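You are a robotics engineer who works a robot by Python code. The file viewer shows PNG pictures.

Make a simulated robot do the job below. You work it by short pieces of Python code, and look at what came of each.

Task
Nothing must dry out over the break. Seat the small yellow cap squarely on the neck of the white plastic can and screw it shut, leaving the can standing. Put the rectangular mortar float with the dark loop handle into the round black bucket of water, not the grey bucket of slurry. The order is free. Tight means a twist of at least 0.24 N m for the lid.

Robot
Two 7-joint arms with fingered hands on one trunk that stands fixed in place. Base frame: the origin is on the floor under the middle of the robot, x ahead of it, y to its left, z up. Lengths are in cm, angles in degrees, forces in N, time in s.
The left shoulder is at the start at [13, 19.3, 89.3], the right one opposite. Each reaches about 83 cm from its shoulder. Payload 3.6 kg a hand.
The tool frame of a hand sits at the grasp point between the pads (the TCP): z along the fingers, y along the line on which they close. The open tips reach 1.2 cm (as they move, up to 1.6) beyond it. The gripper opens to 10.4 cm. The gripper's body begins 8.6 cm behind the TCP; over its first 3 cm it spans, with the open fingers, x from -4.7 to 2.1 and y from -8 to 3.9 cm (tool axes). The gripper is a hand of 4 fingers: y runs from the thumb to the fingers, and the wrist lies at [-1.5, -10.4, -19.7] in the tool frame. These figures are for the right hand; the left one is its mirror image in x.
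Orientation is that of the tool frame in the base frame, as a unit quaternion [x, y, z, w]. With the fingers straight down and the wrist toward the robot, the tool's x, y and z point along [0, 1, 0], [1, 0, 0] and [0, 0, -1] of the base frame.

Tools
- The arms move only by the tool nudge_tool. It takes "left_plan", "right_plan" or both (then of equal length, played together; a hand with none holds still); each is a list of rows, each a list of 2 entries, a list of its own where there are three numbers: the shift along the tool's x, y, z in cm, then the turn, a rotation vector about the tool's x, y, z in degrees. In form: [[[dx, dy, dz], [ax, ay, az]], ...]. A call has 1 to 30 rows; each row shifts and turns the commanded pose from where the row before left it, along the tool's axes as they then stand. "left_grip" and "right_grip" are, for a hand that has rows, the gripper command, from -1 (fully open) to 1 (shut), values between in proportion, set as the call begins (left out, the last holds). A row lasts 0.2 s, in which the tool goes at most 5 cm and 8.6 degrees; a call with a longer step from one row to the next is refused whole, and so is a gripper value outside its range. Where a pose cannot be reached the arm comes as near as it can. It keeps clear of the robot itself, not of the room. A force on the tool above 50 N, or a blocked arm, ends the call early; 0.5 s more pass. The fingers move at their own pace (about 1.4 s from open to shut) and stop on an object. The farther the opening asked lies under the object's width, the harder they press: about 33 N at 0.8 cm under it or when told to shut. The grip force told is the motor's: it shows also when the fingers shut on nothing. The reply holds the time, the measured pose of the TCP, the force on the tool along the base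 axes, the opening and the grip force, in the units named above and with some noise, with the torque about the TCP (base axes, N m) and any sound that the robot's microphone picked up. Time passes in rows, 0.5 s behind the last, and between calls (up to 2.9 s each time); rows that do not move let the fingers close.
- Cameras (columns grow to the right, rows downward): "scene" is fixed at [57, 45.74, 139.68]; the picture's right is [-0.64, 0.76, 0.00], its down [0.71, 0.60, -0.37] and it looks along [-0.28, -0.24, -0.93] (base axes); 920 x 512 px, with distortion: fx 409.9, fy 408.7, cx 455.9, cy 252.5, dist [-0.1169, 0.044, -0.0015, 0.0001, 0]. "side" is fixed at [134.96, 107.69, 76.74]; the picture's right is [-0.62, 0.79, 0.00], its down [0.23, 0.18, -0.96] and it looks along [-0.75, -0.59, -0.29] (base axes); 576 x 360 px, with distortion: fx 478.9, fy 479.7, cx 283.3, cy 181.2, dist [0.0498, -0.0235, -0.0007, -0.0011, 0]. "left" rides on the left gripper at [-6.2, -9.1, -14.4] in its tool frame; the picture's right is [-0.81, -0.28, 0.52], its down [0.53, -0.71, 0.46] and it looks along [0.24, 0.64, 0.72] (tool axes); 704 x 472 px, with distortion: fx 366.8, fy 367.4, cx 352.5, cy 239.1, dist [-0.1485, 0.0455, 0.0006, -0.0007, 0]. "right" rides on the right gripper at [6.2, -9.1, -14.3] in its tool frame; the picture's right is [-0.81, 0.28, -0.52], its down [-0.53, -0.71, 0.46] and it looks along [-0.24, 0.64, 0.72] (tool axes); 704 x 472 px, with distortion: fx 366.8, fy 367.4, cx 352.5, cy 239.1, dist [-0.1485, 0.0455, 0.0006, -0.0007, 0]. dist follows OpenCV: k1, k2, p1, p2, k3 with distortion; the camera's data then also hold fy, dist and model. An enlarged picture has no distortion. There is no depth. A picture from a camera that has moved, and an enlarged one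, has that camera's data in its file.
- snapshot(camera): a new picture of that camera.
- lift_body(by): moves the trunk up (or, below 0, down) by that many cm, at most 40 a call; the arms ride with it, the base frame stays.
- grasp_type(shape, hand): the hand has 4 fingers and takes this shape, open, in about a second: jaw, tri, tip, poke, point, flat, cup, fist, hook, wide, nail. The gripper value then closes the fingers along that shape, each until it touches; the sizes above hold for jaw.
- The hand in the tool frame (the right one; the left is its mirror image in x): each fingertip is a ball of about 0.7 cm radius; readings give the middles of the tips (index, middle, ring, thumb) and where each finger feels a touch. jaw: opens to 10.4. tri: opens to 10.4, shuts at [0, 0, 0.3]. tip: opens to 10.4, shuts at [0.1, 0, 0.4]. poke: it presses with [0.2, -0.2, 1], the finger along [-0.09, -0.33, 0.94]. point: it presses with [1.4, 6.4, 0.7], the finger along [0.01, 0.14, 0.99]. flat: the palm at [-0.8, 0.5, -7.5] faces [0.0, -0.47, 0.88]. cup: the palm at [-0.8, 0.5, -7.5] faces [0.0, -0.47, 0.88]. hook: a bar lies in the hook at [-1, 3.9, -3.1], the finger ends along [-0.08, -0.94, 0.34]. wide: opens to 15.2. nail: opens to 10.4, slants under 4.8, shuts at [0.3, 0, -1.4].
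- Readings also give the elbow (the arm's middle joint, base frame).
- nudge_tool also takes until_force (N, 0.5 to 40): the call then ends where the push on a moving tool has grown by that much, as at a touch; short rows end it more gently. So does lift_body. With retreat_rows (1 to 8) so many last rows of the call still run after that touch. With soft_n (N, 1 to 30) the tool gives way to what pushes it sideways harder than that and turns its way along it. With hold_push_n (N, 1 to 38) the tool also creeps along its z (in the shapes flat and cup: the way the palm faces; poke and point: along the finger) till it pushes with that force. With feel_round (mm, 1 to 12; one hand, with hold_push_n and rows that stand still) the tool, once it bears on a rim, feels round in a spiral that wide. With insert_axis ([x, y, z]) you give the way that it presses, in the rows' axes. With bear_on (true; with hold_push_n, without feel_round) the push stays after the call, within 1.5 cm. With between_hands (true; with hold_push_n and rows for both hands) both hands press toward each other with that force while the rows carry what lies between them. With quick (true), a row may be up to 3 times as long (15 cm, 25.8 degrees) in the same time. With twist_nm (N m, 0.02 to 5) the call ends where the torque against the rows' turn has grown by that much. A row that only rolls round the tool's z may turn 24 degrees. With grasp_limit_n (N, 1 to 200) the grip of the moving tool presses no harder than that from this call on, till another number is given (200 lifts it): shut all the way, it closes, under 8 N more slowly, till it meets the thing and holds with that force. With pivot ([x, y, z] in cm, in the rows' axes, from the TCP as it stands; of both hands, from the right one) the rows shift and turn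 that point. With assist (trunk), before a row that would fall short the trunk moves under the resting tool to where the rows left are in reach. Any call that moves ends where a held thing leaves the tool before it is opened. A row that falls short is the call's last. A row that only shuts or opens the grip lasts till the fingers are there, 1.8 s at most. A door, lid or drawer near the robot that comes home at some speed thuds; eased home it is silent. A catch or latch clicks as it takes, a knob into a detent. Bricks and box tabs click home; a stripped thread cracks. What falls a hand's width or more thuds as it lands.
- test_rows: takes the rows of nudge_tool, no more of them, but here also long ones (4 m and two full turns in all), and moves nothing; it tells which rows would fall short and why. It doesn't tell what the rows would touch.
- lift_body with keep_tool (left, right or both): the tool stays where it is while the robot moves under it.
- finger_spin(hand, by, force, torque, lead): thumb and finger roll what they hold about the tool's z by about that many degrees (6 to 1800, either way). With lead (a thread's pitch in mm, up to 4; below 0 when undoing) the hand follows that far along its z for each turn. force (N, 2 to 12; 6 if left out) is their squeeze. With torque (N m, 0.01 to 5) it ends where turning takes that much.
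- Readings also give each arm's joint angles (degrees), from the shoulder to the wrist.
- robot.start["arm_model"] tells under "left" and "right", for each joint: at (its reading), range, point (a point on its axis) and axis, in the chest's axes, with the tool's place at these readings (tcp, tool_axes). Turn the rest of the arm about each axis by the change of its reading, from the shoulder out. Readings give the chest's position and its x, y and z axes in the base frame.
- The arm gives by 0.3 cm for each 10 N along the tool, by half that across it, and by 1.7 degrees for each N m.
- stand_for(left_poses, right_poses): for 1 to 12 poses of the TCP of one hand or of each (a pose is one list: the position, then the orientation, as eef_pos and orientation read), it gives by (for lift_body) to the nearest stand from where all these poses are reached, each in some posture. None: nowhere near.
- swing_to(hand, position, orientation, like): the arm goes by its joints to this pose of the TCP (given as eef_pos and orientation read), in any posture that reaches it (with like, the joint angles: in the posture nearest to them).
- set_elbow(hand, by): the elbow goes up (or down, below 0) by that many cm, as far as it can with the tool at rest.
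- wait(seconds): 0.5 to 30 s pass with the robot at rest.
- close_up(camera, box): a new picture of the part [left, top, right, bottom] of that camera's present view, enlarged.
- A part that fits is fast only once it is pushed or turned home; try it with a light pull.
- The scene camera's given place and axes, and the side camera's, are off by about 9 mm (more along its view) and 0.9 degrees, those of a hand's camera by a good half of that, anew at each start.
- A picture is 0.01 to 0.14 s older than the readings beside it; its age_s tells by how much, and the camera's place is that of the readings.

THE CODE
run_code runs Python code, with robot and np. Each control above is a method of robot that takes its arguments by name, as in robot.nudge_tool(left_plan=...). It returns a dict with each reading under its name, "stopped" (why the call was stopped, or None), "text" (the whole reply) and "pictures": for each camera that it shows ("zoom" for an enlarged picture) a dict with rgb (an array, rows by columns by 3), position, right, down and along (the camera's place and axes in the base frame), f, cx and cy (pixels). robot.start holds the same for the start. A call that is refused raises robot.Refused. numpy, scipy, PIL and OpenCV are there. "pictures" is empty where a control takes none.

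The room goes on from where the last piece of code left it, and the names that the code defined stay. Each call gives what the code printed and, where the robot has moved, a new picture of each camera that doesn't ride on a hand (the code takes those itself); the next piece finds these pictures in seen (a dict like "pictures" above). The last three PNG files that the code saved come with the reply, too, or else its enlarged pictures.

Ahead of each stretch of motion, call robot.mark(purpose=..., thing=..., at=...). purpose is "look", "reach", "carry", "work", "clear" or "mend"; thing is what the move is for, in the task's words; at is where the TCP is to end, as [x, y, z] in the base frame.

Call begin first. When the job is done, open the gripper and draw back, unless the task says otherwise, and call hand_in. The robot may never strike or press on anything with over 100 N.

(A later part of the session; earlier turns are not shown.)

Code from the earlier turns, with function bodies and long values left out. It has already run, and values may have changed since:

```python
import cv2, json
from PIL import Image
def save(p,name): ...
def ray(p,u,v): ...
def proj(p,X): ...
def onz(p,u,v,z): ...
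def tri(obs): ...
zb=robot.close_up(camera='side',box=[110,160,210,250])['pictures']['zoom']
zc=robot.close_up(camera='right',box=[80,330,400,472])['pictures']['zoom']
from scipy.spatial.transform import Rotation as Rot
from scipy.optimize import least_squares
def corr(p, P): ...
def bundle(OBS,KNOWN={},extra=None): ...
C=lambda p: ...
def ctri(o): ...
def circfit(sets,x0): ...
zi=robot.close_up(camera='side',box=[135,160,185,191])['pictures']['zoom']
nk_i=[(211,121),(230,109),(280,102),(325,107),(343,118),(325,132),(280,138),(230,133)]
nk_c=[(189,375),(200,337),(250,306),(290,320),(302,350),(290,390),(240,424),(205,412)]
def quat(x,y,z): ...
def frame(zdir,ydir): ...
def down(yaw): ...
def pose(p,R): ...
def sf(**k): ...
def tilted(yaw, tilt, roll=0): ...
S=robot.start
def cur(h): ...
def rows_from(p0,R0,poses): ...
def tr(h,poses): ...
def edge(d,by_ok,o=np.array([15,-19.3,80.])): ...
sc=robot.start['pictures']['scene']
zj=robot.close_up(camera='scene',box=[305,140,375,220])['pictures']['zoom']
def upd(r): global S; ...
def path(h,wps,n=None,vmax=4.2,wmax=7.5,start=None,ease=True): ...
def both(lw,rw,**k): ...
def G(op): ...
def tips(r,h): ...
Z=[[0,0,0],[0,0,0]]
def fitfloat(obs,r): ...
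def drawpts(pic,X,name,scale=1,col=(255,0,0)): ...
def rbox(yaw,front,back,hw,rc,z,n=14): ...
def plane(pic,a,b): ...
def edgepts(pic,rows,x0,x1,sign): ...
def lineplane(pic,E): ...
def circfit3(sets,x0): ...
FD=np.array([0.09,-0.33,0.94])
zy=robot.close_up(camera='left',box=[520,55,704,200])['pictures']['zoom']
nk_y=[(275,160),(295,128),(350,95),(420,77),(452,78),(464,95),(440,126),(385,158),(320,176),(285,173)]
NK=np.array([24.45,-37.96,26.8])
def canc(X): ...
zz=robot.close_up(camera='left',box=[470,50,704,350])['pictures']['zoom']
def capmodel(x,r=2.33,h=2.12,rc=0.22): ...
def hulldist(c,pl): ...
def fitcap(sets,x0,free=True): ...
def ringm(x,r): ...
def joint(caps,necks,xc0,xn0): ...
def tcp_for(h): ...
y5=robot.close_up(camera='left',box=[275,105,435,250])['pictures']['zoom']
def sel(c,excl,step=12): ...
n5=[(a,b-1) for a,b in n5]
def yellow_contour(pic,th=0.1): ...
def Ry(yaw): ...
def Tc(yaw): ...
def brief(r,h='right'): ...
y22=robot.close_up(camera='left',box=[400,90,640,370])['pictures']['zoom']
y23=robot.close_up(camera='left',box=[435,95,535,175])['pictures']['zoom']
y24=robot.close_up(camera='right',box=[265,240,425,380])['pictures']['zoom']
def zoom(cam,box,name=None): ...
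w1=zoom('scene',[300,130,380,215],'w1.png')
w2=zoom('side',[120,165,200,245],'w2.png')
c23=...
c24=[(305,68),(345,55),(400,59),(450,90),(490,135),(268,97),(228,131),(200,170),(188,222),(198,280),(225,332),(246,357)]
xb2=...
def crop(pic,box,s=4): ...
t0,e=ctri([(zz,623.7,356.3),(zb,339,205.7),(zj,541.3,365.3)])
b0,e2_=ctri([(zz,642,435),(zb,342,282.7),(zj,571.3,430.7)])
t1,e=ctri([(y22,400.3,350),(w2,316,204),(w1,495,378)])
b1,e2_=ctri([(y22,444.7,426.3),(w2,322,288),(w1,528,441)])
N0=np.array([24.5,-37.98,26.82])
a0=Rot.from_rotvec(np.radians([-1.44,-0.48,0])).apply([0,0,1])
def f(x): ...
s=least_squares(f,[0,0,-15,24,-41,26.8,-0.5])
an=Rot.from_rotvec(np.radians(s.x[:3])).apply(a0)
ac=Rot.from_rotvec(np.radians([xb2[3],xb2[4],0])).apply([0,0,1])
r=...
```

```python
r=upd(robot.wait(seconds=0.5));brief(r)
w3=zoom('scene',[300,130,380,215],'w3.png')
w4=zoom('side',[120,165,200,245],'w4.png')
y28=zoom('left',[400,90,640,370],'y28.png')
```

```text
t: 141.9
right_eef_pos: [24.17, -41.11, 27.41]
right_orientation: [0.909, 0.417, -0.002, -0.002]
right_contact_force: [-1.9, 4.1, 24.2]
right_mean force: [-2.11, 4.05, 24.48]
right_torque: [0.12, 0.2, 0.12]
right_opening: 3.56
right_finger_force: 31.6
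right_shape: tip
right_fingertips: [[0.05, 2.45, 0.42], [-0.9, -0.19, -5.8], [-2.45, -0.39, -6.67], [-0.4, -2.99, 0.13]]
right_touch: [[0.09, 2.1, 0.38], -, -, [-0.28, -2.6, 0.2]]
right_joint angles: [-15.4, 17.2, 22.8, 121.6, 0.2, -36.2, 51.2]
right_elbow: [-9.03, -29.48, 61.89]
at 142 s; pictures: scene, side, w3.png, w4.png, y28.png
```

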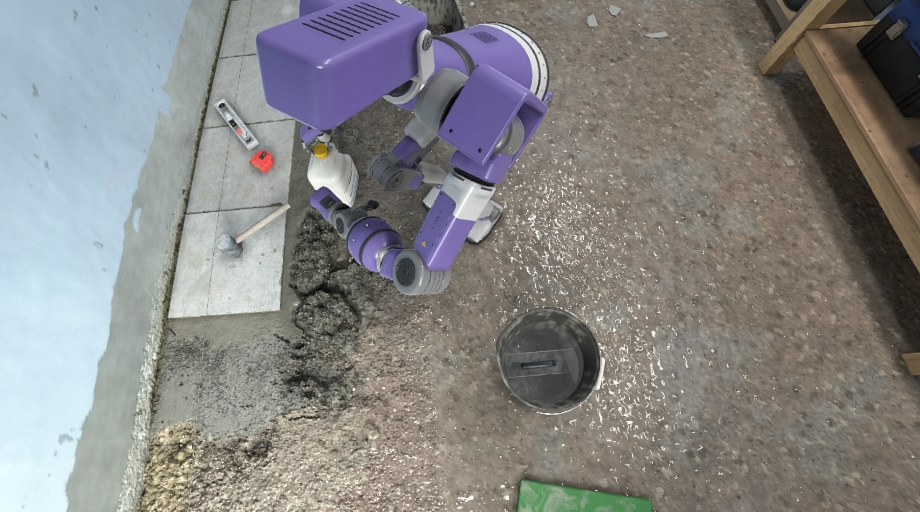

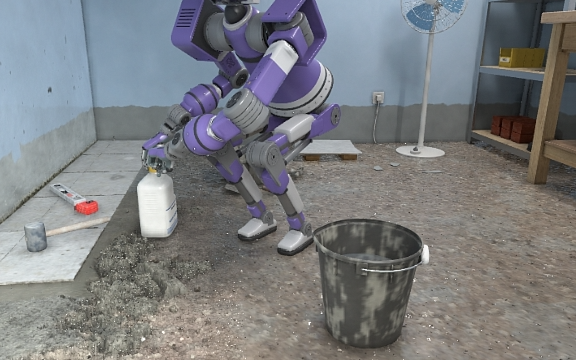

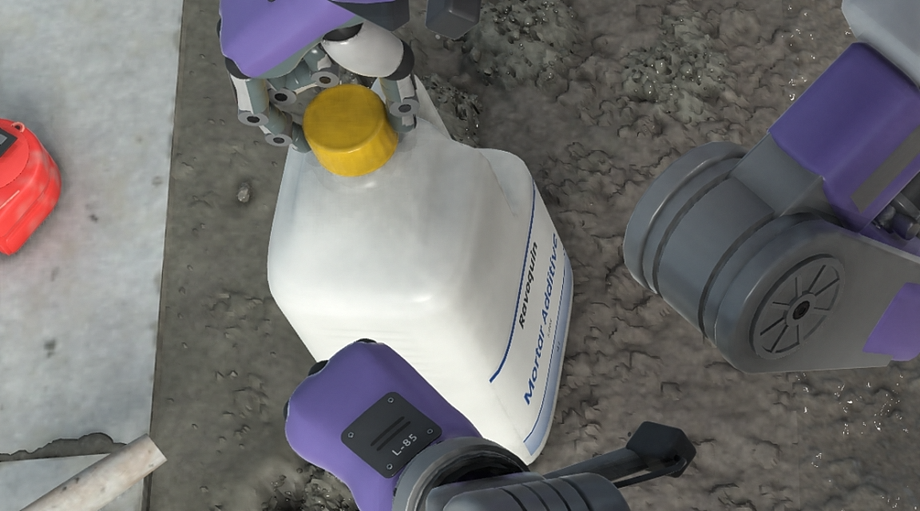

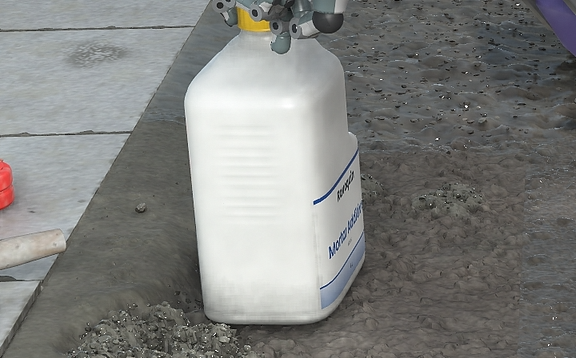

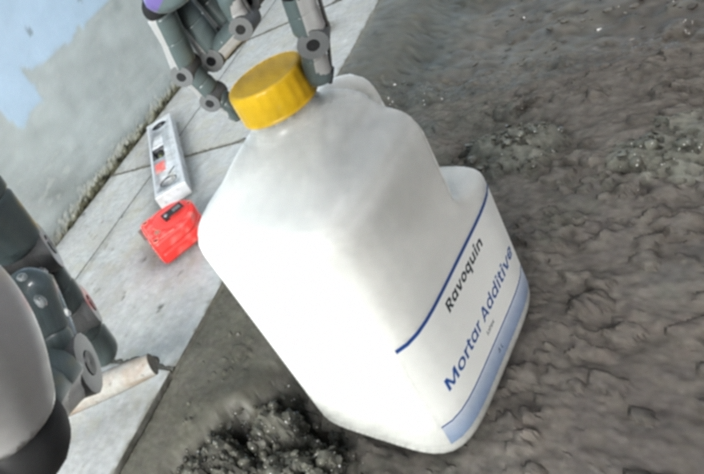

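```python
t2,e=ctri([(y28,397,352),(w4,313,204),(w3,491,380)]);print(t2,e)
NK3=np.array([24.1,-40.95,26.7])
ang=lambda v:np.degrees(np.arctan2(v[1],v[0]))
print('label bearing before/now',ang(t0-N0),ang(t2-NK3))
ya=48+ang(t2-NK3)-ang(t0-N0); f1=np.array([np.cos(np.radians(ya)),np.sin(np.radians(ya)),0]);f2=np.array([-f1[1],f1[0],0]);print(ya)
NKs=NK.copy(); NK=NK3
M=np.vstack([rbox(ya,8.3,7,5.75,2.0,z) for z in [19.5]]); NK=NKs
TIP=np.array([-0.25,0.1,0.3])
WP=np.array([NK3[0],NK3[1],19.8])+9.0*f1+2.8*f2
M=np.vstack([M,WP,WP-0.7*f1])
drawpts(y28,M,'d1.png',1.2);drawpts(w3,M,'d2.png');drawpts(w4,M,'d3.png',1.4)
for yaw in [-90,-100,-110]:
    for tilt in [20,30,40]:
        Rk=tilted(yaw,tilt);T=WP-Rk.apply(TIP)
        print(yaw,tilt,Rk.apply(FD),tr('left',[(T+4*f1+[0,0,3],Rk),(T+1.5*f1,Rk),(T-0.8*f1,Rk)])['text'].split('\n')[0][:150])
```

```text
[ 26.64 -32.78  12.28] [0.09, 0.03, 0.08]
label bearing before/now 80.47177919807623 72.71756321919804
40.24578402112181
-90 20 [ 0.09 -0.01 -1.  ] every row is in reach
-90 30 [ 0.09 -0.18 -0.98] left hand would fall short: row 3 (row 3: the arm would meet the robot's body; short by 2.0 cm and 0.0 degrees; no clear posture reaches the last pose
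-90 40 [ 0.09 -0.35 -0.93] left hand would fall short: row 2, 3 (row 2: the arm would meet the robot's body; short by 0.4 cm and 0.0 degrees; no clear posture reaches the last p
-100 20 [ 0.09 -0.03 -1.  ] every row is in reach
-100 30 [ 0.06 -0.2  -0.98] every row is in reach
-100 40 [ 0.03 -0.36 -0.93] left hand would fall short: row 2, 3 (row 2: joint 2 at its end (1 is at the shoulder); short by 1.4 cm and 0.0 degrees; no clear posture reaches the 
-110 20 [ 0.08 -0.04 -1.  ] left hand would fall short: row 2, 3 (row 2: joint 2 at its end (1 is at the shoulder); short by 0.6 cm and 0.0 degrees; no clear posture reaches the 
-110 30 [ 0.02 -0.2  -0.98] left hand would fall short: row 2, 3 (row 2: joint 2 at its end (1 is at the shoulder); short by 1.8 cm and 0.0 degrees; no clear posture reaches the 
-110 40 [-0.04 -0.36 -0.93] left hand would fall short: row 1, 2, 3 (row 1: joint 2 at its end (1 is at the shoulder); short by 0.4 cm and 1.0 degrees; no clear posture reaches t
at 142 s; pictures: scene, side, d1.png, d2.png, d3.png
```

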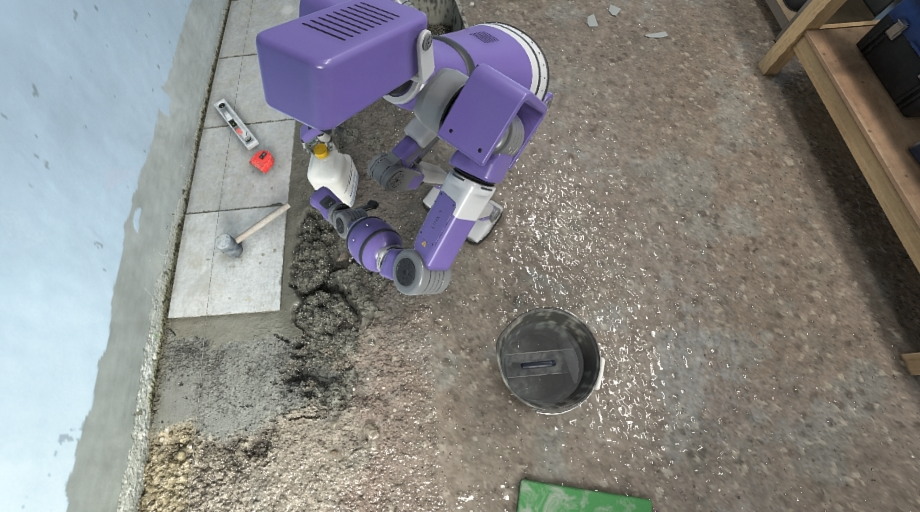

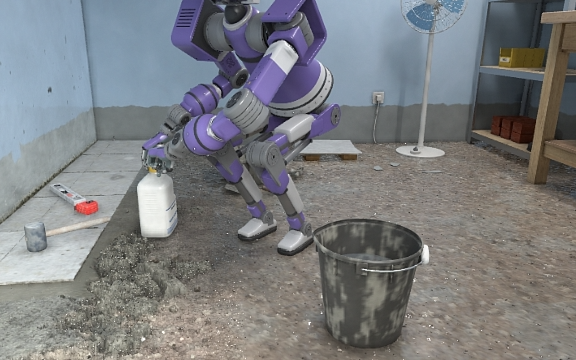

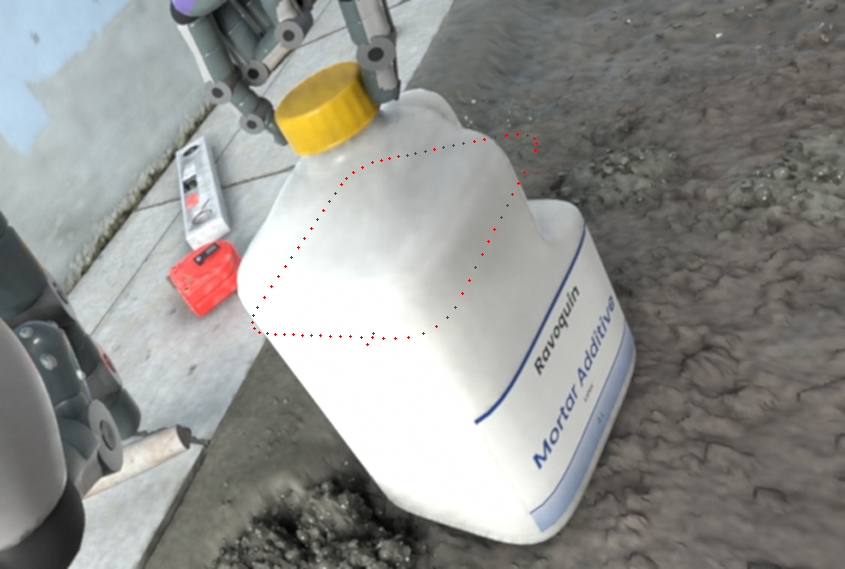

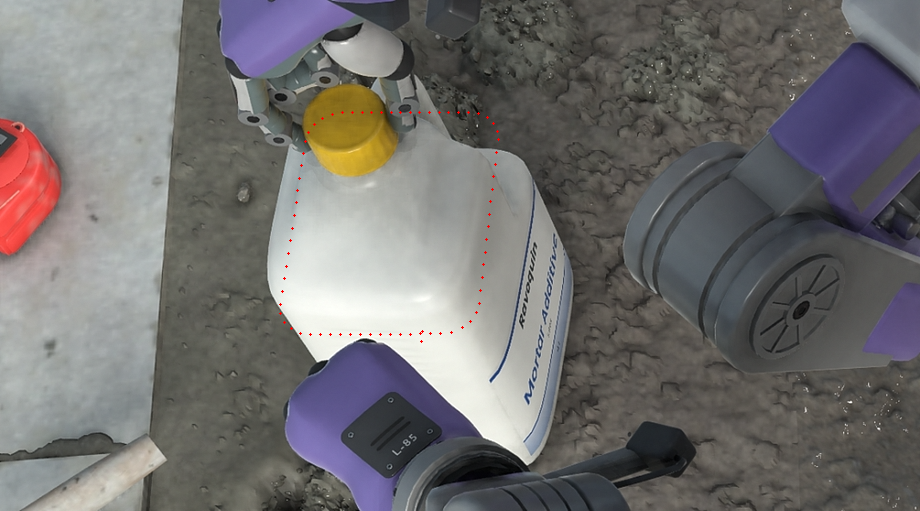

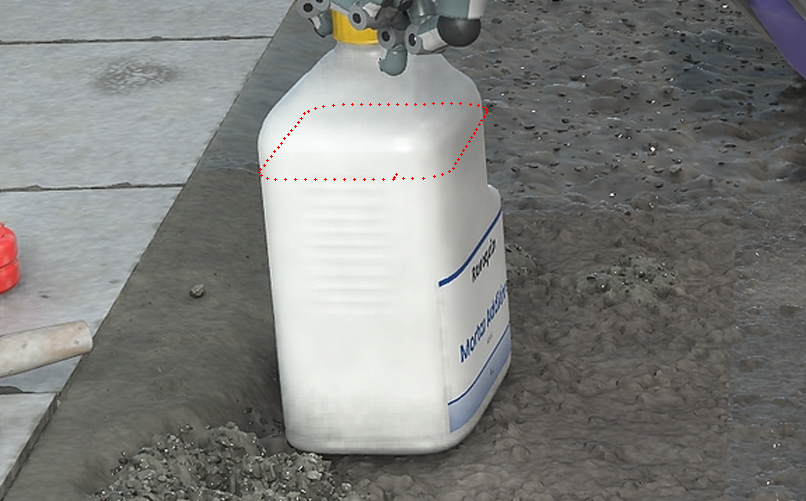

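```python
Rk=tilted(-100,26); WP=np.array([NK3[0],NK3[1],20.2])+9.0*f1+3.3*f2; T=WP-Rk.apply(TIP)
lp=path('left',[(T+4*f1+[0,0,3],Rk),(T+1.3*f1,Rk)],vmax=3.0)
print(robot.test_rows(left_plan=lp)['text'].split('\n')[0])
robot.mark(purpose='reach',thing='white plastic can (wedge it)',at=[float(a) for a in T])
r=upd(robot.nudge_tool(left_plan=lp));print(r['stopped'],r['left_eef_pos'],r['left_contact_force'],T+1.3*f1)
if not r['stopped'] and np.linalg.norm(r['left_contact_force'])<2.5:
    p,R=cur('left')
    lp=rows_from(p,R,[(p-0.25*(i+1)*f1,R) for i in range(9)])
    r=upd(robot.nudge_tool(left_plan=lp,until_force=3));print(r['text'])
d=tips(S,'left')[0]-NK3;print('tip in can frame',d@f1,d@f2,d[2]+NK3[2])
R8=robot.snapshot(camera='right')['pictures']['right']; R8['cam']='right'; save(R8,'r8.png')
L14=robot.snapshot(camera='left')['pictures']['left']; L14['cam']='left'; save(L14,'l14.png')
w5=zoom('side',[120,150,200,245],'w5.png')
```

```text
every row is in reach
None [29.95, -31.66, 20.38] [0.0, 0.3, -0.1] [ 30.11 -31.6   20.43]
t: 146.3
left_eef_pos: [29.09, -32.55, 20.12]
left_orientation: [0.971, -0.084, -0.021, 0.224]
left_contact_force: [2.1, 2.4, 0.5]
left_torque: [0.02, -0.02, 0.03]
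left_opening: 0.0
left_finger_force: 0.1
left_shape: poke
left_fingertips: [[-0.26, 0.02, 0.32], [0.96, -0.25, -4.75], [2.48, -0.71, -5.53], [-0.65, -0.25, -4.05]]
left_touch: [[-0.49, 0.67, 0.45], -, -, -]
left_joint angles: [77.4, -19.0, -112.0, 37.9, -12.2, 16.6, 49.3]
left_elbow: [29.4, 6.58, 52.17]
right_eef_pos: [24.2, -41.12, 27.48]
right_orientation: [0.909, 0.418, -0.004, -0.002]
right_contact_force: [-1.8, 0.6, 6.6]
right_torque: [0.05, 0.06, 0.11]
right_opening: 3.49
right_finger_force: 32.5
right_shape: tip
right_fingertips: [[0.07, 2.35, 0.3], [-0.9, -0.19, -5.8], [-2.45, -0.39, -6.67], [-0.4, -2.99, 0.13]]
right_touch: [[0.13, 2.08, 0.33], -, -, [-0.27, -2.64, 0.22]]
right_joint angles: [-15.6, 17.1, 22.9, 121.9, 0.3, -36.3, 51.0]
right_elbow: [-9.0, -29.7, 61.83]
left joints allow a turn about the tool's z of: [10.0, -10.0]
trunk travel left (down, up): [-0.3, 53.3]
chest position: [14.8, 0.03, 79.12]
chest axes: [[0.6744, -0.0003, -0.7384], [0.0, 1.0, -0.0004], [0.7384, 0.0002, 0.6744]]
stopped in row 8 (left hand): the force on the tool changed by as much as was asked; the commanded pose now lies on the row's line, as far along as the tool got
tip in can frame 8.947135150668919 3.2866911717613885 19.841963031002066
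at 146 s; pictures: scene, side, r8.png, l14.png, w5.png
```

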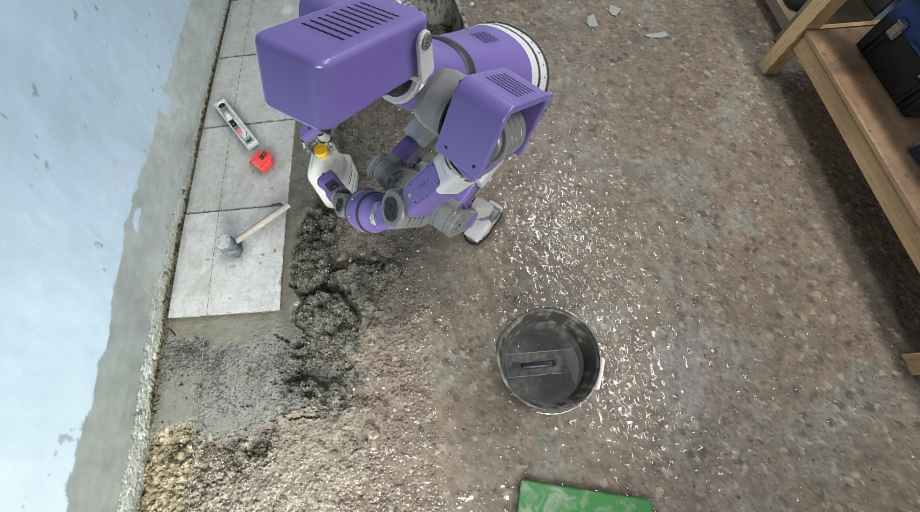

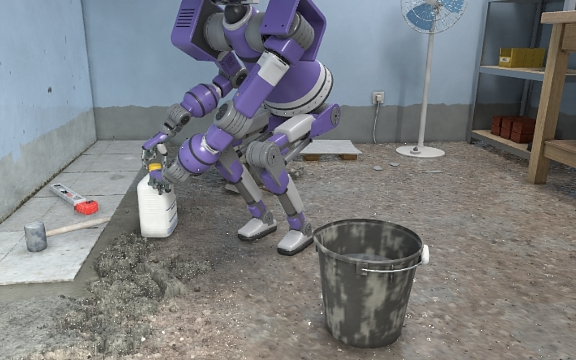

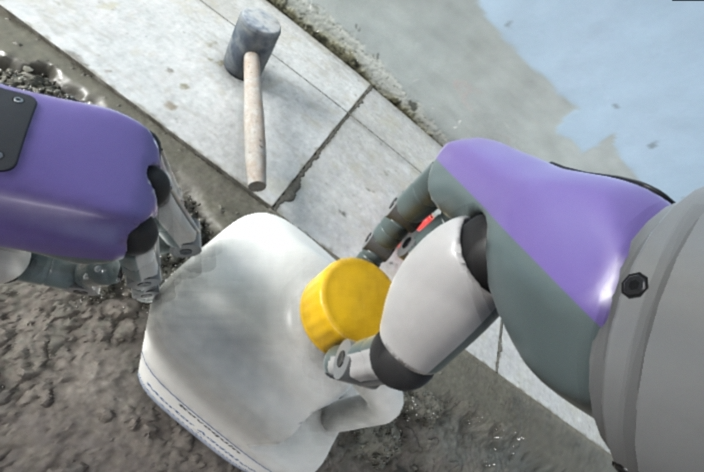

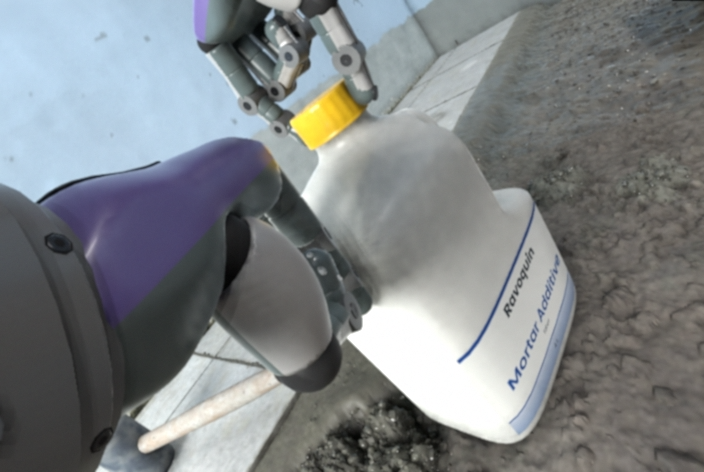

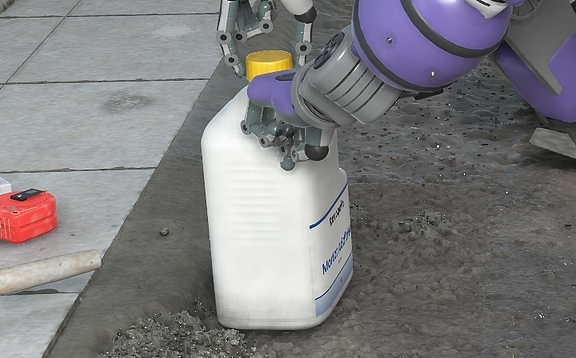

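```python
rows=[Z]+[[[0,0,0],[0,0,2.0]]]*11
print(robot.test_rows(right_plan=rows)['text'].split('\n')[0])
y29=zoom('left',[270,60,400,165],'y29.png')
robot.mark(purpose='work',thing='small yellow cap (tighten it)',at=[24.2,-41.1,27.5])
r=upd(robot.nudge_tool(right_plan=rows,hold_push_n=11,twist_nm=0.30,pivot=[-0.15,-0.27,0]));print(r['text'])
y30=zoom('left',[270,60,400,165],'y30.png')
L15=robot.snapshot(camera='left')['pictures']['left']; L15['cam']='left'; save(L15,'l15.png')
```

```text
every row is in reach
t: 149.0
left_eef_pos: [29.13, -32.41, 20.24]
left_orientation: [0.971, -0.084, -0.022, 0.224]
left_contact_force: [-0.2, 0.9, -0.9]
left_torque: [0.01, 0.0, 0.0]
left_opening: 0.0
left_finger_force: 0.0
left_shape: poke
left_fingertips: [[-0.18, 0.08, 0.28], [0.96, -0.25, -4.75], [2.48, -0.71, -5.53], [-0.65, -0.25, -4.05]]
left_touch: [[-0.47, 0.98, 0.5], -, -, -]
left_joint angles: [77.7, -19.0, -112.1, 38.2, -12.2, 16.6, 49.5]
left_elbow: [29.59, 6.45, 52.37]
right_eef_pos: [24.21, -41.21, 27.62]
right_orientation: [0.95, 0.312, 0.0, 0.001]
right_contact_force: [-1.1, -1.2, 3.0]
right_torque: [0.07, 0.03, 0.22]
right_opening: 3.5
right_finger_force: 32.2
right_shape: tip
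right_fingertips: [[0.11, 2.4, 0.38], [-0.9, -0.19, -5.8], [-2.45, -0.39, -6.67], [0.0, -3.1, 0.27]]
right_touch: [[0.07, 2.11, 0.33], -, -, [-0.11, -2.62, 0.33]]
right_joint angles: [-10.0, 8.3, 24.8, 123.7, -4.6, -45.1, 54.6]
right_elbow: [-8.41, -25.0, 58.8]
right joints allow a turn about the tool's z of: [20.0, -330.0]
trunk travel left (down, up): [-0.3, 53.3]
chest position: [14.8, 0.01, 79.12]
chest axes: [[0.6743, -0.0002, -0.7384], [0.0, 1.0, -0.0002], [0.7384, 0.0001, 0.6743]]
stopped in row 9 (right hand): the torque grew by the amount asked; the commanded pose is now the measured one
at 149 s; pictures: scene, side, y29.png, y30.png, l15.png
```

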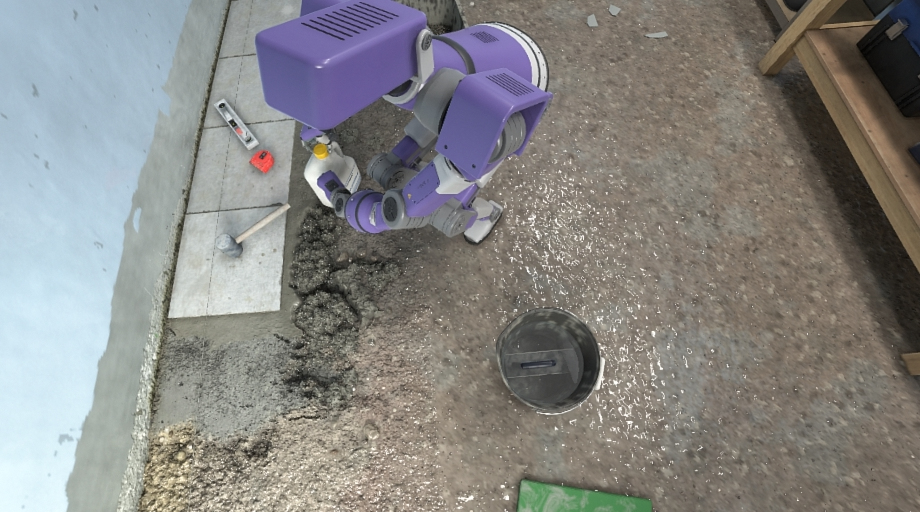

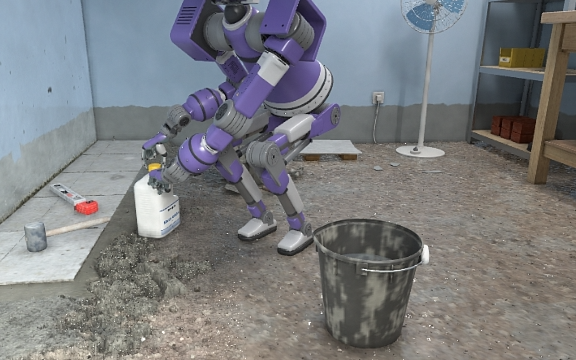

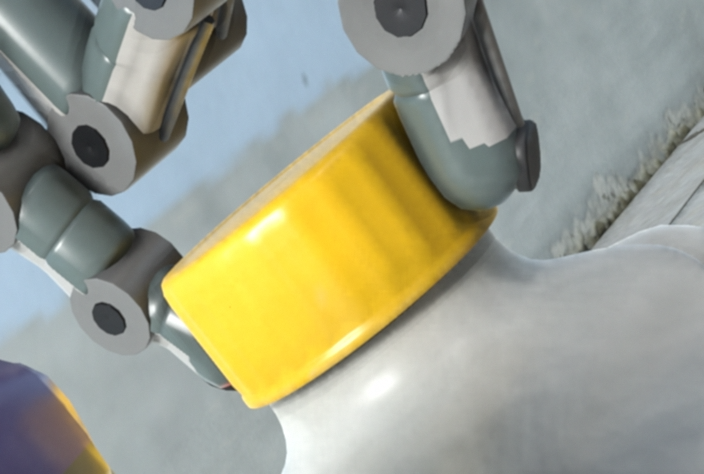

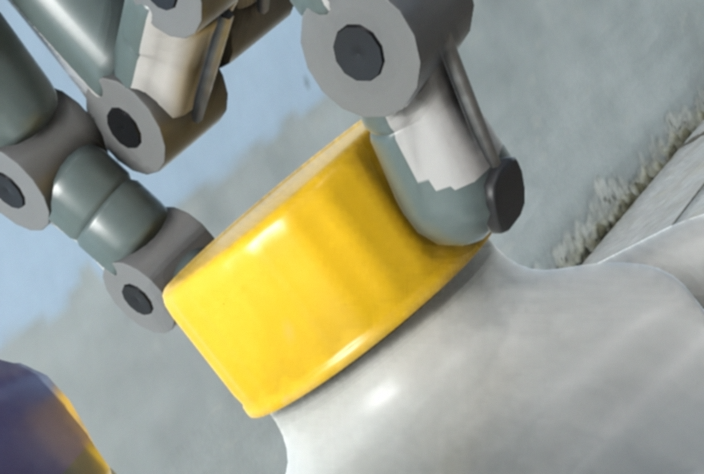

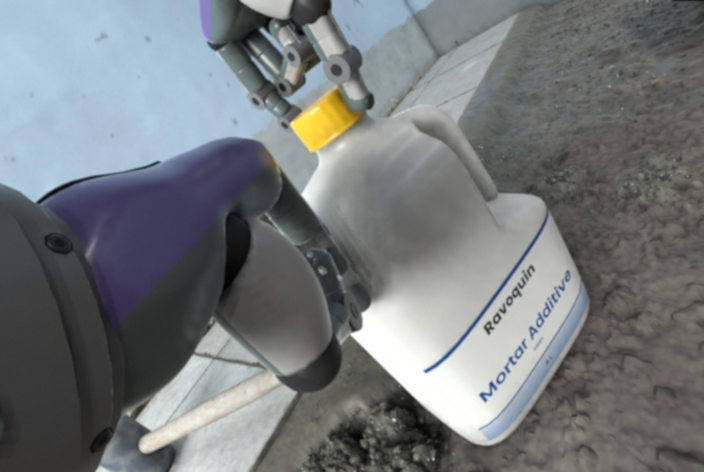

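```python
w6=zoom('side',[120,155,200,245],'w6.png')
w7=zoom('scene',[295,130,380,215],'w7.png')
y31=zoom('left',[400,180,620,455],'y31.png')
```

```text
at 149 s; pictures: w6.png, w7.png, y31.png
```

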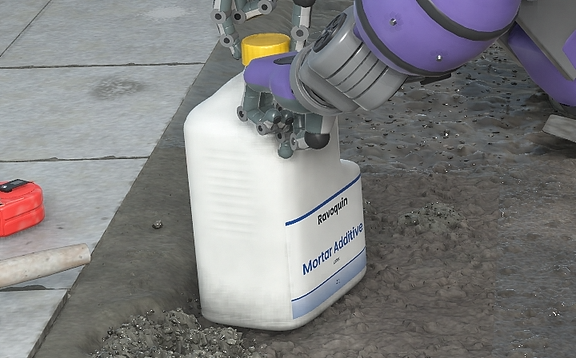

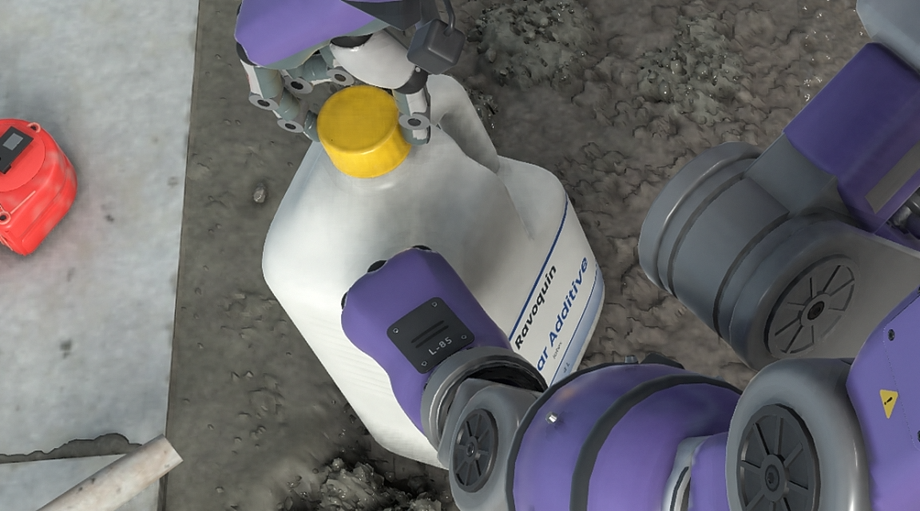

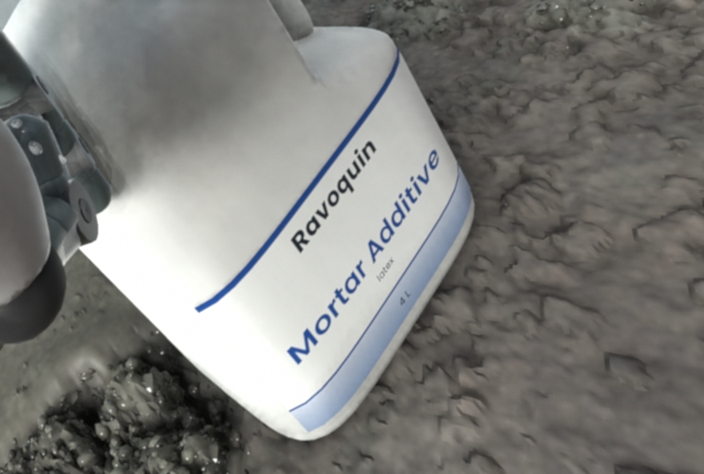

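```python
t3,e=ctri([(y31,197,310),(w6,286,224)]);b3,e_=ctri([(y31,290,411),(w6,291,301)]);print(t3,e,b3,e_)
c30=[(164,293),(190,338),(220,382),(246,413),(258,418),(300,396),(360,353),(420,303),(470,258),(172,277),(220,235),(280,183),(340,135),(360,122)]
cw7=[(318,125),(330,97),(362,84),(392,94),(408,156),(395,171),(365,179),(338,169),(322,145)]
cw6=[(241,42),(250,35),(268,32),(287,37)]
xb3,_=joint([(y30,c30),(w7,cw7),(w6,cw6)],[(y5,n5),(zc,nk_c),(zy,nk_y),(zi,nk_i)],[24.1,-41.1,26.3,0,0,2.36,2.17],[24.5,-38,26.8,-1,-1,2.1])
def canpose(t,b,cap):
    def f(x):
        R=Rot.from_rotvec(np.radians(x[:3])); T=lambda X:R.apply(X-N0)+x[3:6]
        return np.concatenate([T(t0)-t,T(b0)-b,T(N0+x[6]*a0)-cap[:3]])
    s=least_squares(f,[0,0,-15,24,-41,26.8,-0.5]);R=Rot.from_rotvec(np.radians(s.x[:3]))
    an=R.apply(a0); ac=Rot.from_rotvec(np.radians([cap[3],cap[4],0])).apply([0,0,1])
    base0=N0-25.5*a0; base=R.apply(base0-N0)+s.x[3:6]
    print('can rot',s.x[:3],'neck shift',s.x[3:6]-N0,'base shift',base-base0,'cap edge under rim',round(s.x[6],2),'lean',round(np.degrees(np.arccos(an[2])),1),'cap vs can',round(np.degrees(np.arccos(an@ac)),1),s.fun)
canpose(t3,b3,xb3)
```

```text
[ 28.87 -33.59  12.45] [0.03, 0.03] [ 28.73 -33.82   4.4 ] [0.02, 0.02]
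cap [ 24.08 -41.    26.23  -0.08   1.22   2.4    2.21] sd [0.08 0.13 0.1  0.72 0.28 0.03 0.05]
neck [ 24.5  -37.98  26.82  -1.44  -0.48   2.1 ] sd [0.04 0.08 0.07 0.35 0.3  0.01]
shifts [-2.55  0.06  0.23 -0.15  0.04  0.35  1.6   0.08 -0.61 -0.22 -1.02 -0.05  2.12  1.52] rms 0.7364491882985927
can rot [  0.19   0.64 -24.43] neck shift [-0.39 -2.98 -0.01] base shift [-0.93 -2.87 -0.01] cap edge under rim -0.57 lean 1.4 cap vs can 1.2 [-0.04 -0.07 -0.06  0.03  0.04  0.06  0.02  0.02 -0.  ]
at 149 s; pictures: none, as the robot has not moved
```

```python
robot.mark(purpose='clear',thing='small yellow cap and white plastic can',at=[28,-44,41])
r=upd(robot.nudge_tool(right_plan=[Z],right_grip=G(8.0)));brief(r)
pl,Rl=cur('left');pr,Rr=cur('right')
lw=[(pl+[1.8,3.0,1.5],Rl),([39,-18,33],tilted(-88,22))]
rw=[(pr+[0,0,5],Rr),([28,-44,41],down(-45))]
lp,rp=both(lw,rw,vmax=3.2)
t=robot.test_rows(left_plan=lp,right_plan=rp)['text'].split('\n')[0];print(t)
if t.startswith('every') and r['right_opening']>6.5:
    r=upd(robot.nudge_tool(left_plan=lp,right_plan=rp));print(r['text'])
w8=zoom('side',[100,140,220,250],'w8.png')
w9=zoom('left',[400,40,704,380],'w9.png')
w10=zoom('scene',[480,295,620,425],'w10.png')
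```

```text
t: 151.2
right_eef_pos: [24.2, -41.19, 27.62]
right_orientation: [0.95, 0.312, 0.0, 0.0]
right_contact_force: [0.1, 0.4, -0.2]
right_mean force: [0.35, -0.04, 0.25]
right_torque: [0.0, -0.04, 0.02]
right_opening: 8.04
right_finger_force: 0.1
right_shape: tip
right_fingertips: [[0.03, 4.7, 0.41], [-0.9, -0.42, -4.76], [-2.51, -0.7, -5.61], [0.04, -4.79, 0.29]]
right_joint angles: [-10.0, 8.3, 24.8, 123.7, -4.6, -45.1, 54.6]
right_elbow: [-8.41, -25.0, 58.8]
right joints allow a turn about the tool's z of: [20.0, -330.0]
every row is in reach
t: 153.4
left_eef_pos: [38.89, -18.04, 33.1]
left_orientation: [0.982, 0.018, 0.004, 0.191]
left_contact_force: [0.3, -0.7, 0.3]
left_torque: [-0.01, 0.0, 0.01]
left_opening: 0.0
left_finger_force: 0.0
left_shape: poke
left_fingertips: [[-0.35, 0.13, 0.34], [0.96, -0.25, -4.75], [2.48, -0.71, -5.53], [-0.65, -0.25, -4.05]]
left_joint angles: [108.5, 14.3, -117.5, 100.2, -7.1, -13.7, 65.9]
left_elbow: [42.86, 24.66, 61.04]
right_eef_pos: [27.99, -43.93, 40.87]
right_orientation: [0.926, 0.378, 0.001, -0.001]
right_contact_force: [0.3, -0.4, -0.3]
right_torque: [0.02, 0.02, 0.01]
right_opening: 8.04
right_finger_force: 0.0
right_shape: tip
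right_fingertips: [[0.03, 4.7, 0.41], [-0.9, -0.42, -4.76], [-2.51, -0.7, -5.61], [0.04, -4.79, 0.29]]
right_joint angles: [-24.0, 27.1, 42.2, 142.3, 18.5, -57.4, 56.2]
right_elbow: [-8.47, -34.93, 66.78]
left joints allow a turn about the tool's z of: [110.0, -100.0]
right joints allow a turn about the tool's z of: [10.0, -40.0]
trunk travel left (down, up): [-0.3, 53.3]
chest position: [14.76, 0.06, 78.72]
chest axes: [[0.6752, 0.0001, -0.7377], [0.0, 1.0, 0.0], [0.7377, 0.0, 0.6752]]
at 153 s; pictures: scene, side, w8.png, w9.png, w10.png
```

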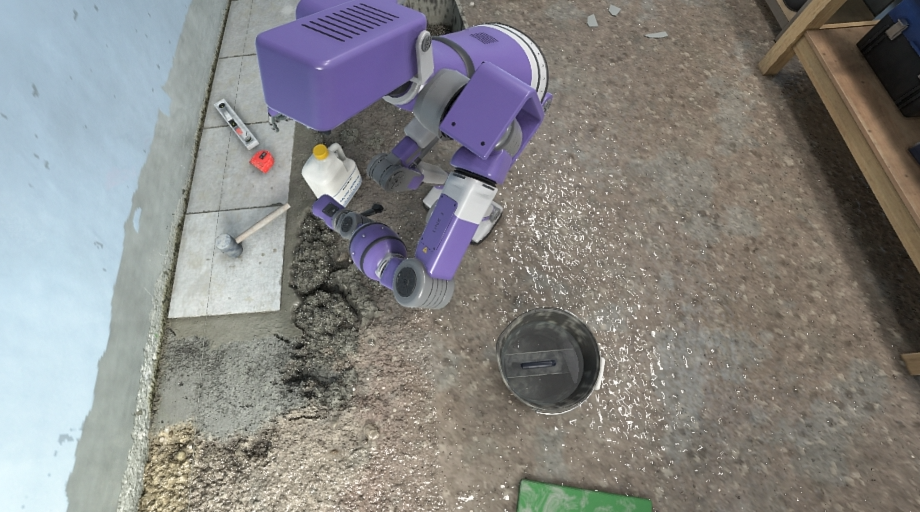

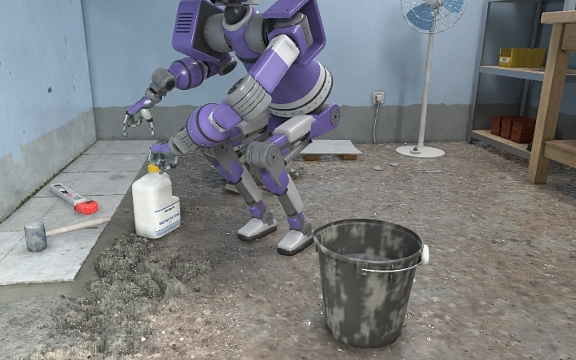

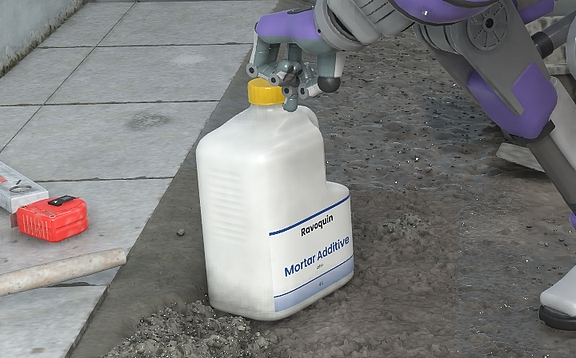

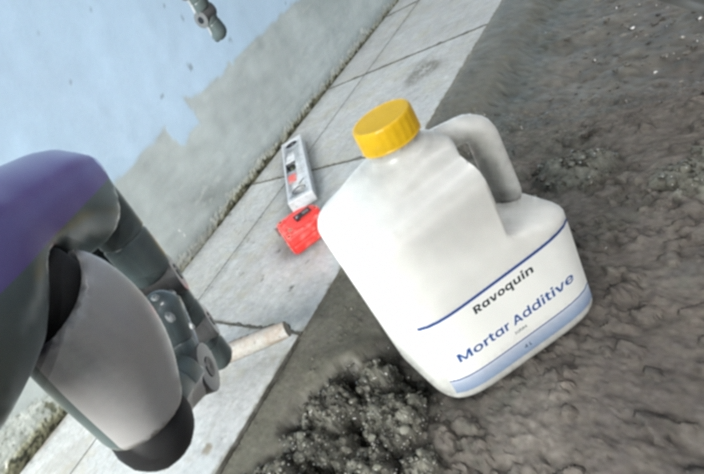

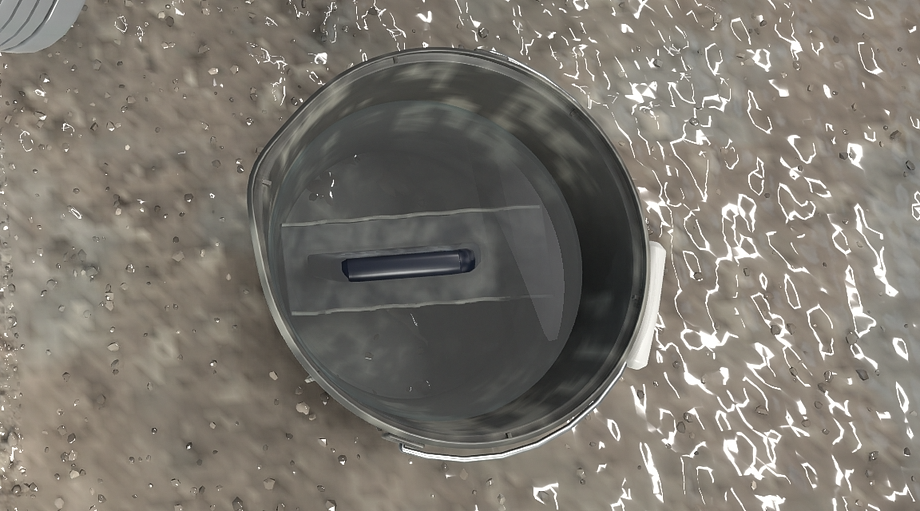

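```python
t4,e=ctri([(w9,419,330),(w8,269,235)]);b4_,e_=ctri([(w9,450,381),(w8,273,298)]);print(t4,e,b4_,e_)
cap_w9=[(353,131),(358,145),(365,157),(380,158),(400,149),(415,137),(420,127),(409,102),(400,99),(380,104),(362,118)]
w11=zoom('scene',[295,130,380,215],'w11.png')
c=yellow_contour(w11,0.3); cw11=[tuple(q) for q in c[::15]]
xb4,_=joint([(w9,cap_w9),(w11,cw11)],[(y5,n5),(zc,nk_c),(zy,nk_y),(zi,nk_i)],[24.1,-41.1,26.3,0,0,2.36,2.17],[24.5,-38,26.8,-1,-1,2.1])
canpose(t4,b4_,xb4)
now=robot.snapshot(camera='scene')['pictures']['scene']
d=np.abs(np.asarray(now['rgb']).astype(float)-np.asarray(sc['rgb']).astype(float)).max(2)
Image.fromarray(np.clip(d*3,0,255).astype(np.uint8)).save('diff.png')
```

```text
[ 30.43 -34.68  12.28] [0.03, 0.03] [ 30.34 -35.     4.28] [0.03, 0.03]
cap [ 24.45 -40.99  26.22  -2.07   0.17   2.29   2.28] sd [0.1  0.23 0.21 3.54 2.18 0.03 0.17]
neck [ 24.5  -37.98  26.82  -1.44  -0.48   2.1 ] sd [0.04 0.08 0.07 0.35 0.3  0.01]
shifts [-0.52  0.65  0.58 -0.9   1.6   0.08 -0.61 -0.22 -1.02 -0.04  2.12  1.52] rms 0.5945669187315588
can rot [ -0.55  -0.06 -33.52] neck shift [-0.03 -2.98 -0.09] base shift [-0.46 -3.23 -0.09] cap edge under rim -0.51 lean 2.1 cap vs can 0.3 [-0.04 -0.04 -0.04  0.02  0.03  0.04  0.01  0.02 -0.  ]
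at 153 s; pictures: w11.png, diff.png
```

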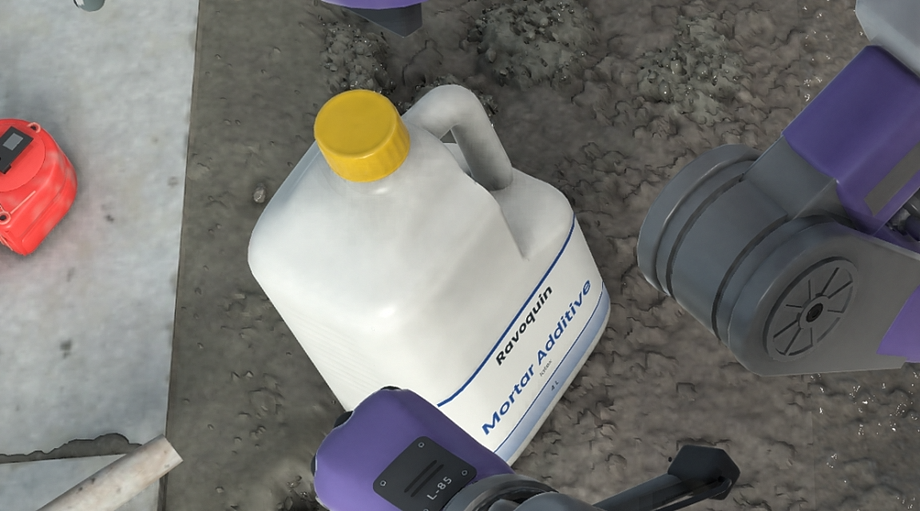

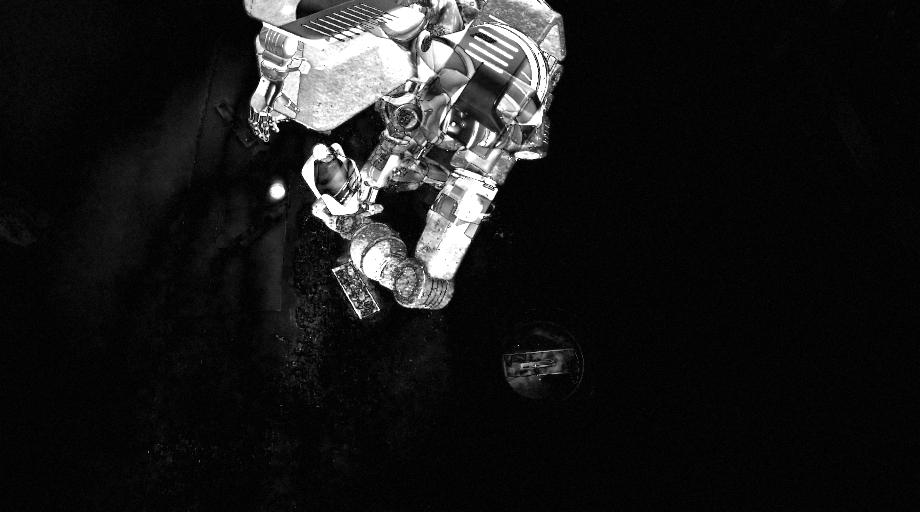

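```python
CB=xb4[:3].copy(); CB[2]=26.27
Rt=Rot.from_rotvec(np.radians([-1.5,-0.3,0]))
capT=np.array([0.0,-0.2,1.45])
Tg=Tc(-58)
rp=path('right',[(Tg+[0.3,-0.2,5],Ry(-56)),(Tg,Ry(-58))],vmax=2.8)
print(robot.test_rows(right_plan=rp)['text'].split('\n')[0])
robot.mark(purpose='mend',thing='white plastic can (turn it back to its first heading)',at=[float(a) for a in Tg])
r=upd(robot.nudge_tool(right_plan=rp,right_grip=G(7.2)));brief(r)
y32=zoom('right',[265,240,425,380],'y32.png')
y33=zoom('left',[400,40,704,380],'y33.png')
```

```text
every row is in reach
t: 155.7
right_eef_pos: [24.51, -41.24, 27.67]
right_orientation: [0.961, 0.278, -0.001, 0.014]
right_contact_force: [0.1, 0.2, -0.5]
right_torque: [0.01, -0.02, 0.0]
right_opening: 7.18
right_finger_force: 0.1
right_shape: tip
right_fingertips: [[0.01, 4.3, 0.45], [-0.9, -0.42, -4.76], [-2.46, -0.73, -5.56], [-0.04, -4.38, 0.3]]
right_joint angles: [-11.2, 12.9, 20.3, 124.8, -12.7, -49.8, 68.2]
right_elbow: [-7.92, -27.18, 59.22]
right joints allow a turn about the tool's z of: [30.0, -340.0]
at 156 s; pictures: scene, side, y32.png, y33.png
```

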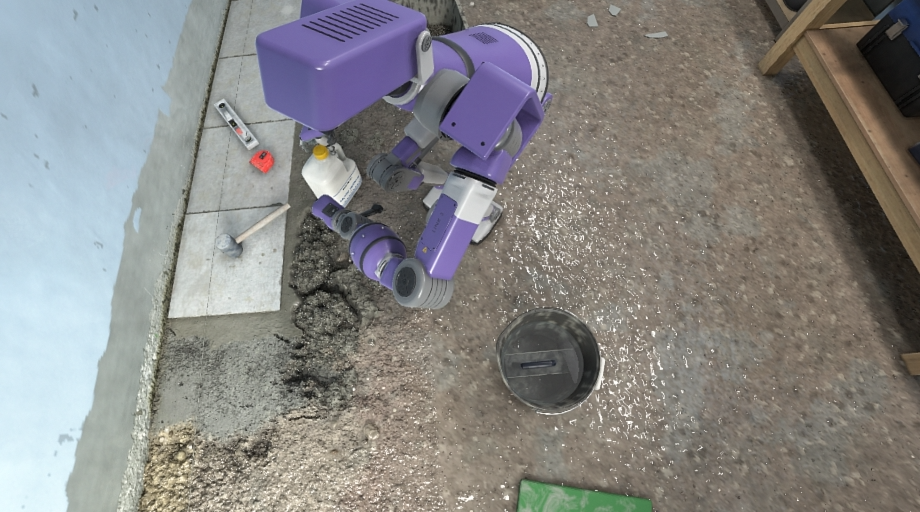

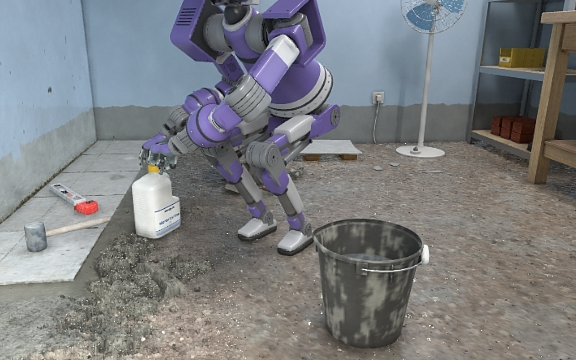

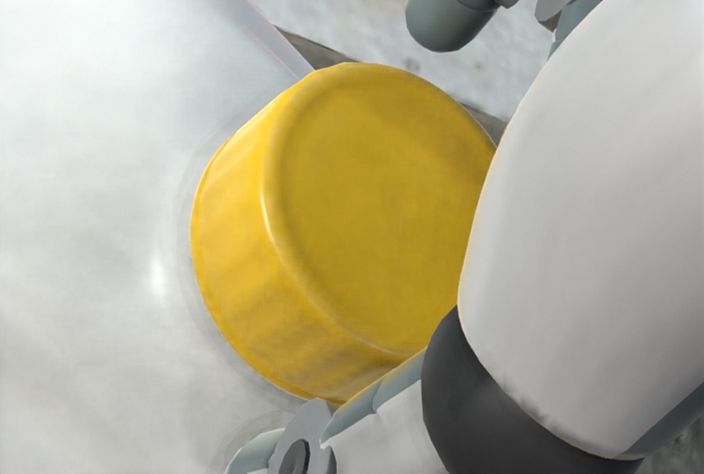

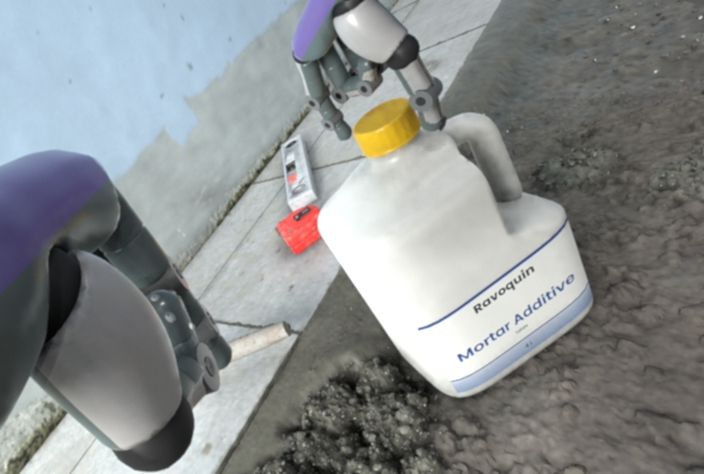

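```python
robot.mark(purpose='mend',thing='white plastic can (turn it back to its first heading)',at=[24.5,-39.5,27.7])
r=upd(robot.nudge_tool(right_plan=[Z],right_grip=1,grasp_limit_n=26));brief(r)
if r['right_finger_force']>10 and 3.2<r['right_opening']<4.8:
    r=upd(robot.nudge_tool(right_plan=[[[0,0,-0.25],[0,0,0]]]*4+[Z,Z],until_force=18));brief(r)
y34=zoom('left',[400,40,704,380],'y34.png')
w12=zoom('side',[100,140,220,250],'w12.png')
```

```text
t: 157.8
right_eef_pos: [24.53, -41.29, 27.67]
right_orientation: [0.961, 0.277, -0.001, 0.014]
right_contact_force: [0.2, -0.7, -0.1]
right_mean force: [-0.05, -0.22, 0.24]
right_torque: [-0.03, -0.01, -0.03]
right_opening: 3.63
right_finger_force: 26.1
right_shape: tip
right_fingertips: [[0.2, 2.36, 0.44], [-0.9, -0.43, -5.29], [-2.4, -0.66, -6.0], [-0.08, -3.14, 0.32]]
right_touch: [[0.22, 1.97, 0.45], -, -, [-0.02, -2.72, 0.27]]
right_joint angles: [-11.1, 12.9, 20.3, 124.8, -12.7, -49.9, 68.3]
right_elbow: [-7.92, -27.18, 59.22]
right joints allow a turn about the tool's z of: [30.0, -340.0]
t: 159.5
right_eef_pos: [24.45, -41.3, 28.74]
right_orientation: [0.96, 0.278, -0.002, 0.013]
right_contact_force: [-1.1, 0.7, -8.2]
right_mean force: [0.06, -0.05, -8.64]
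right_torque: [-0.03, 0.02, 0.0]
right_opening: 3.47
right_finger_force: 26.0
right_shape: tip
right_fingertips: [[0.2, 2.36, 0.44], [-0.87, -0.34, -5.8], [-2.52, -0.38, -6.69], [0.24, -3.24, 0.26]]
right_touch: [[0.18, 1.97, 0.39], -, -, [0.23, -2.7, 0.28]]
right_joint angles: [-12.3, 13.2, 21.1, 127.1, -11.5, -51.2, 67.8]
right_elbow: [-8.8, -27.29, 59.81]
right joints allow a turn about the tool's z of: [40.0, -330.0]
at 160 s; pictures: scene, side, y34.png, w12.png
```

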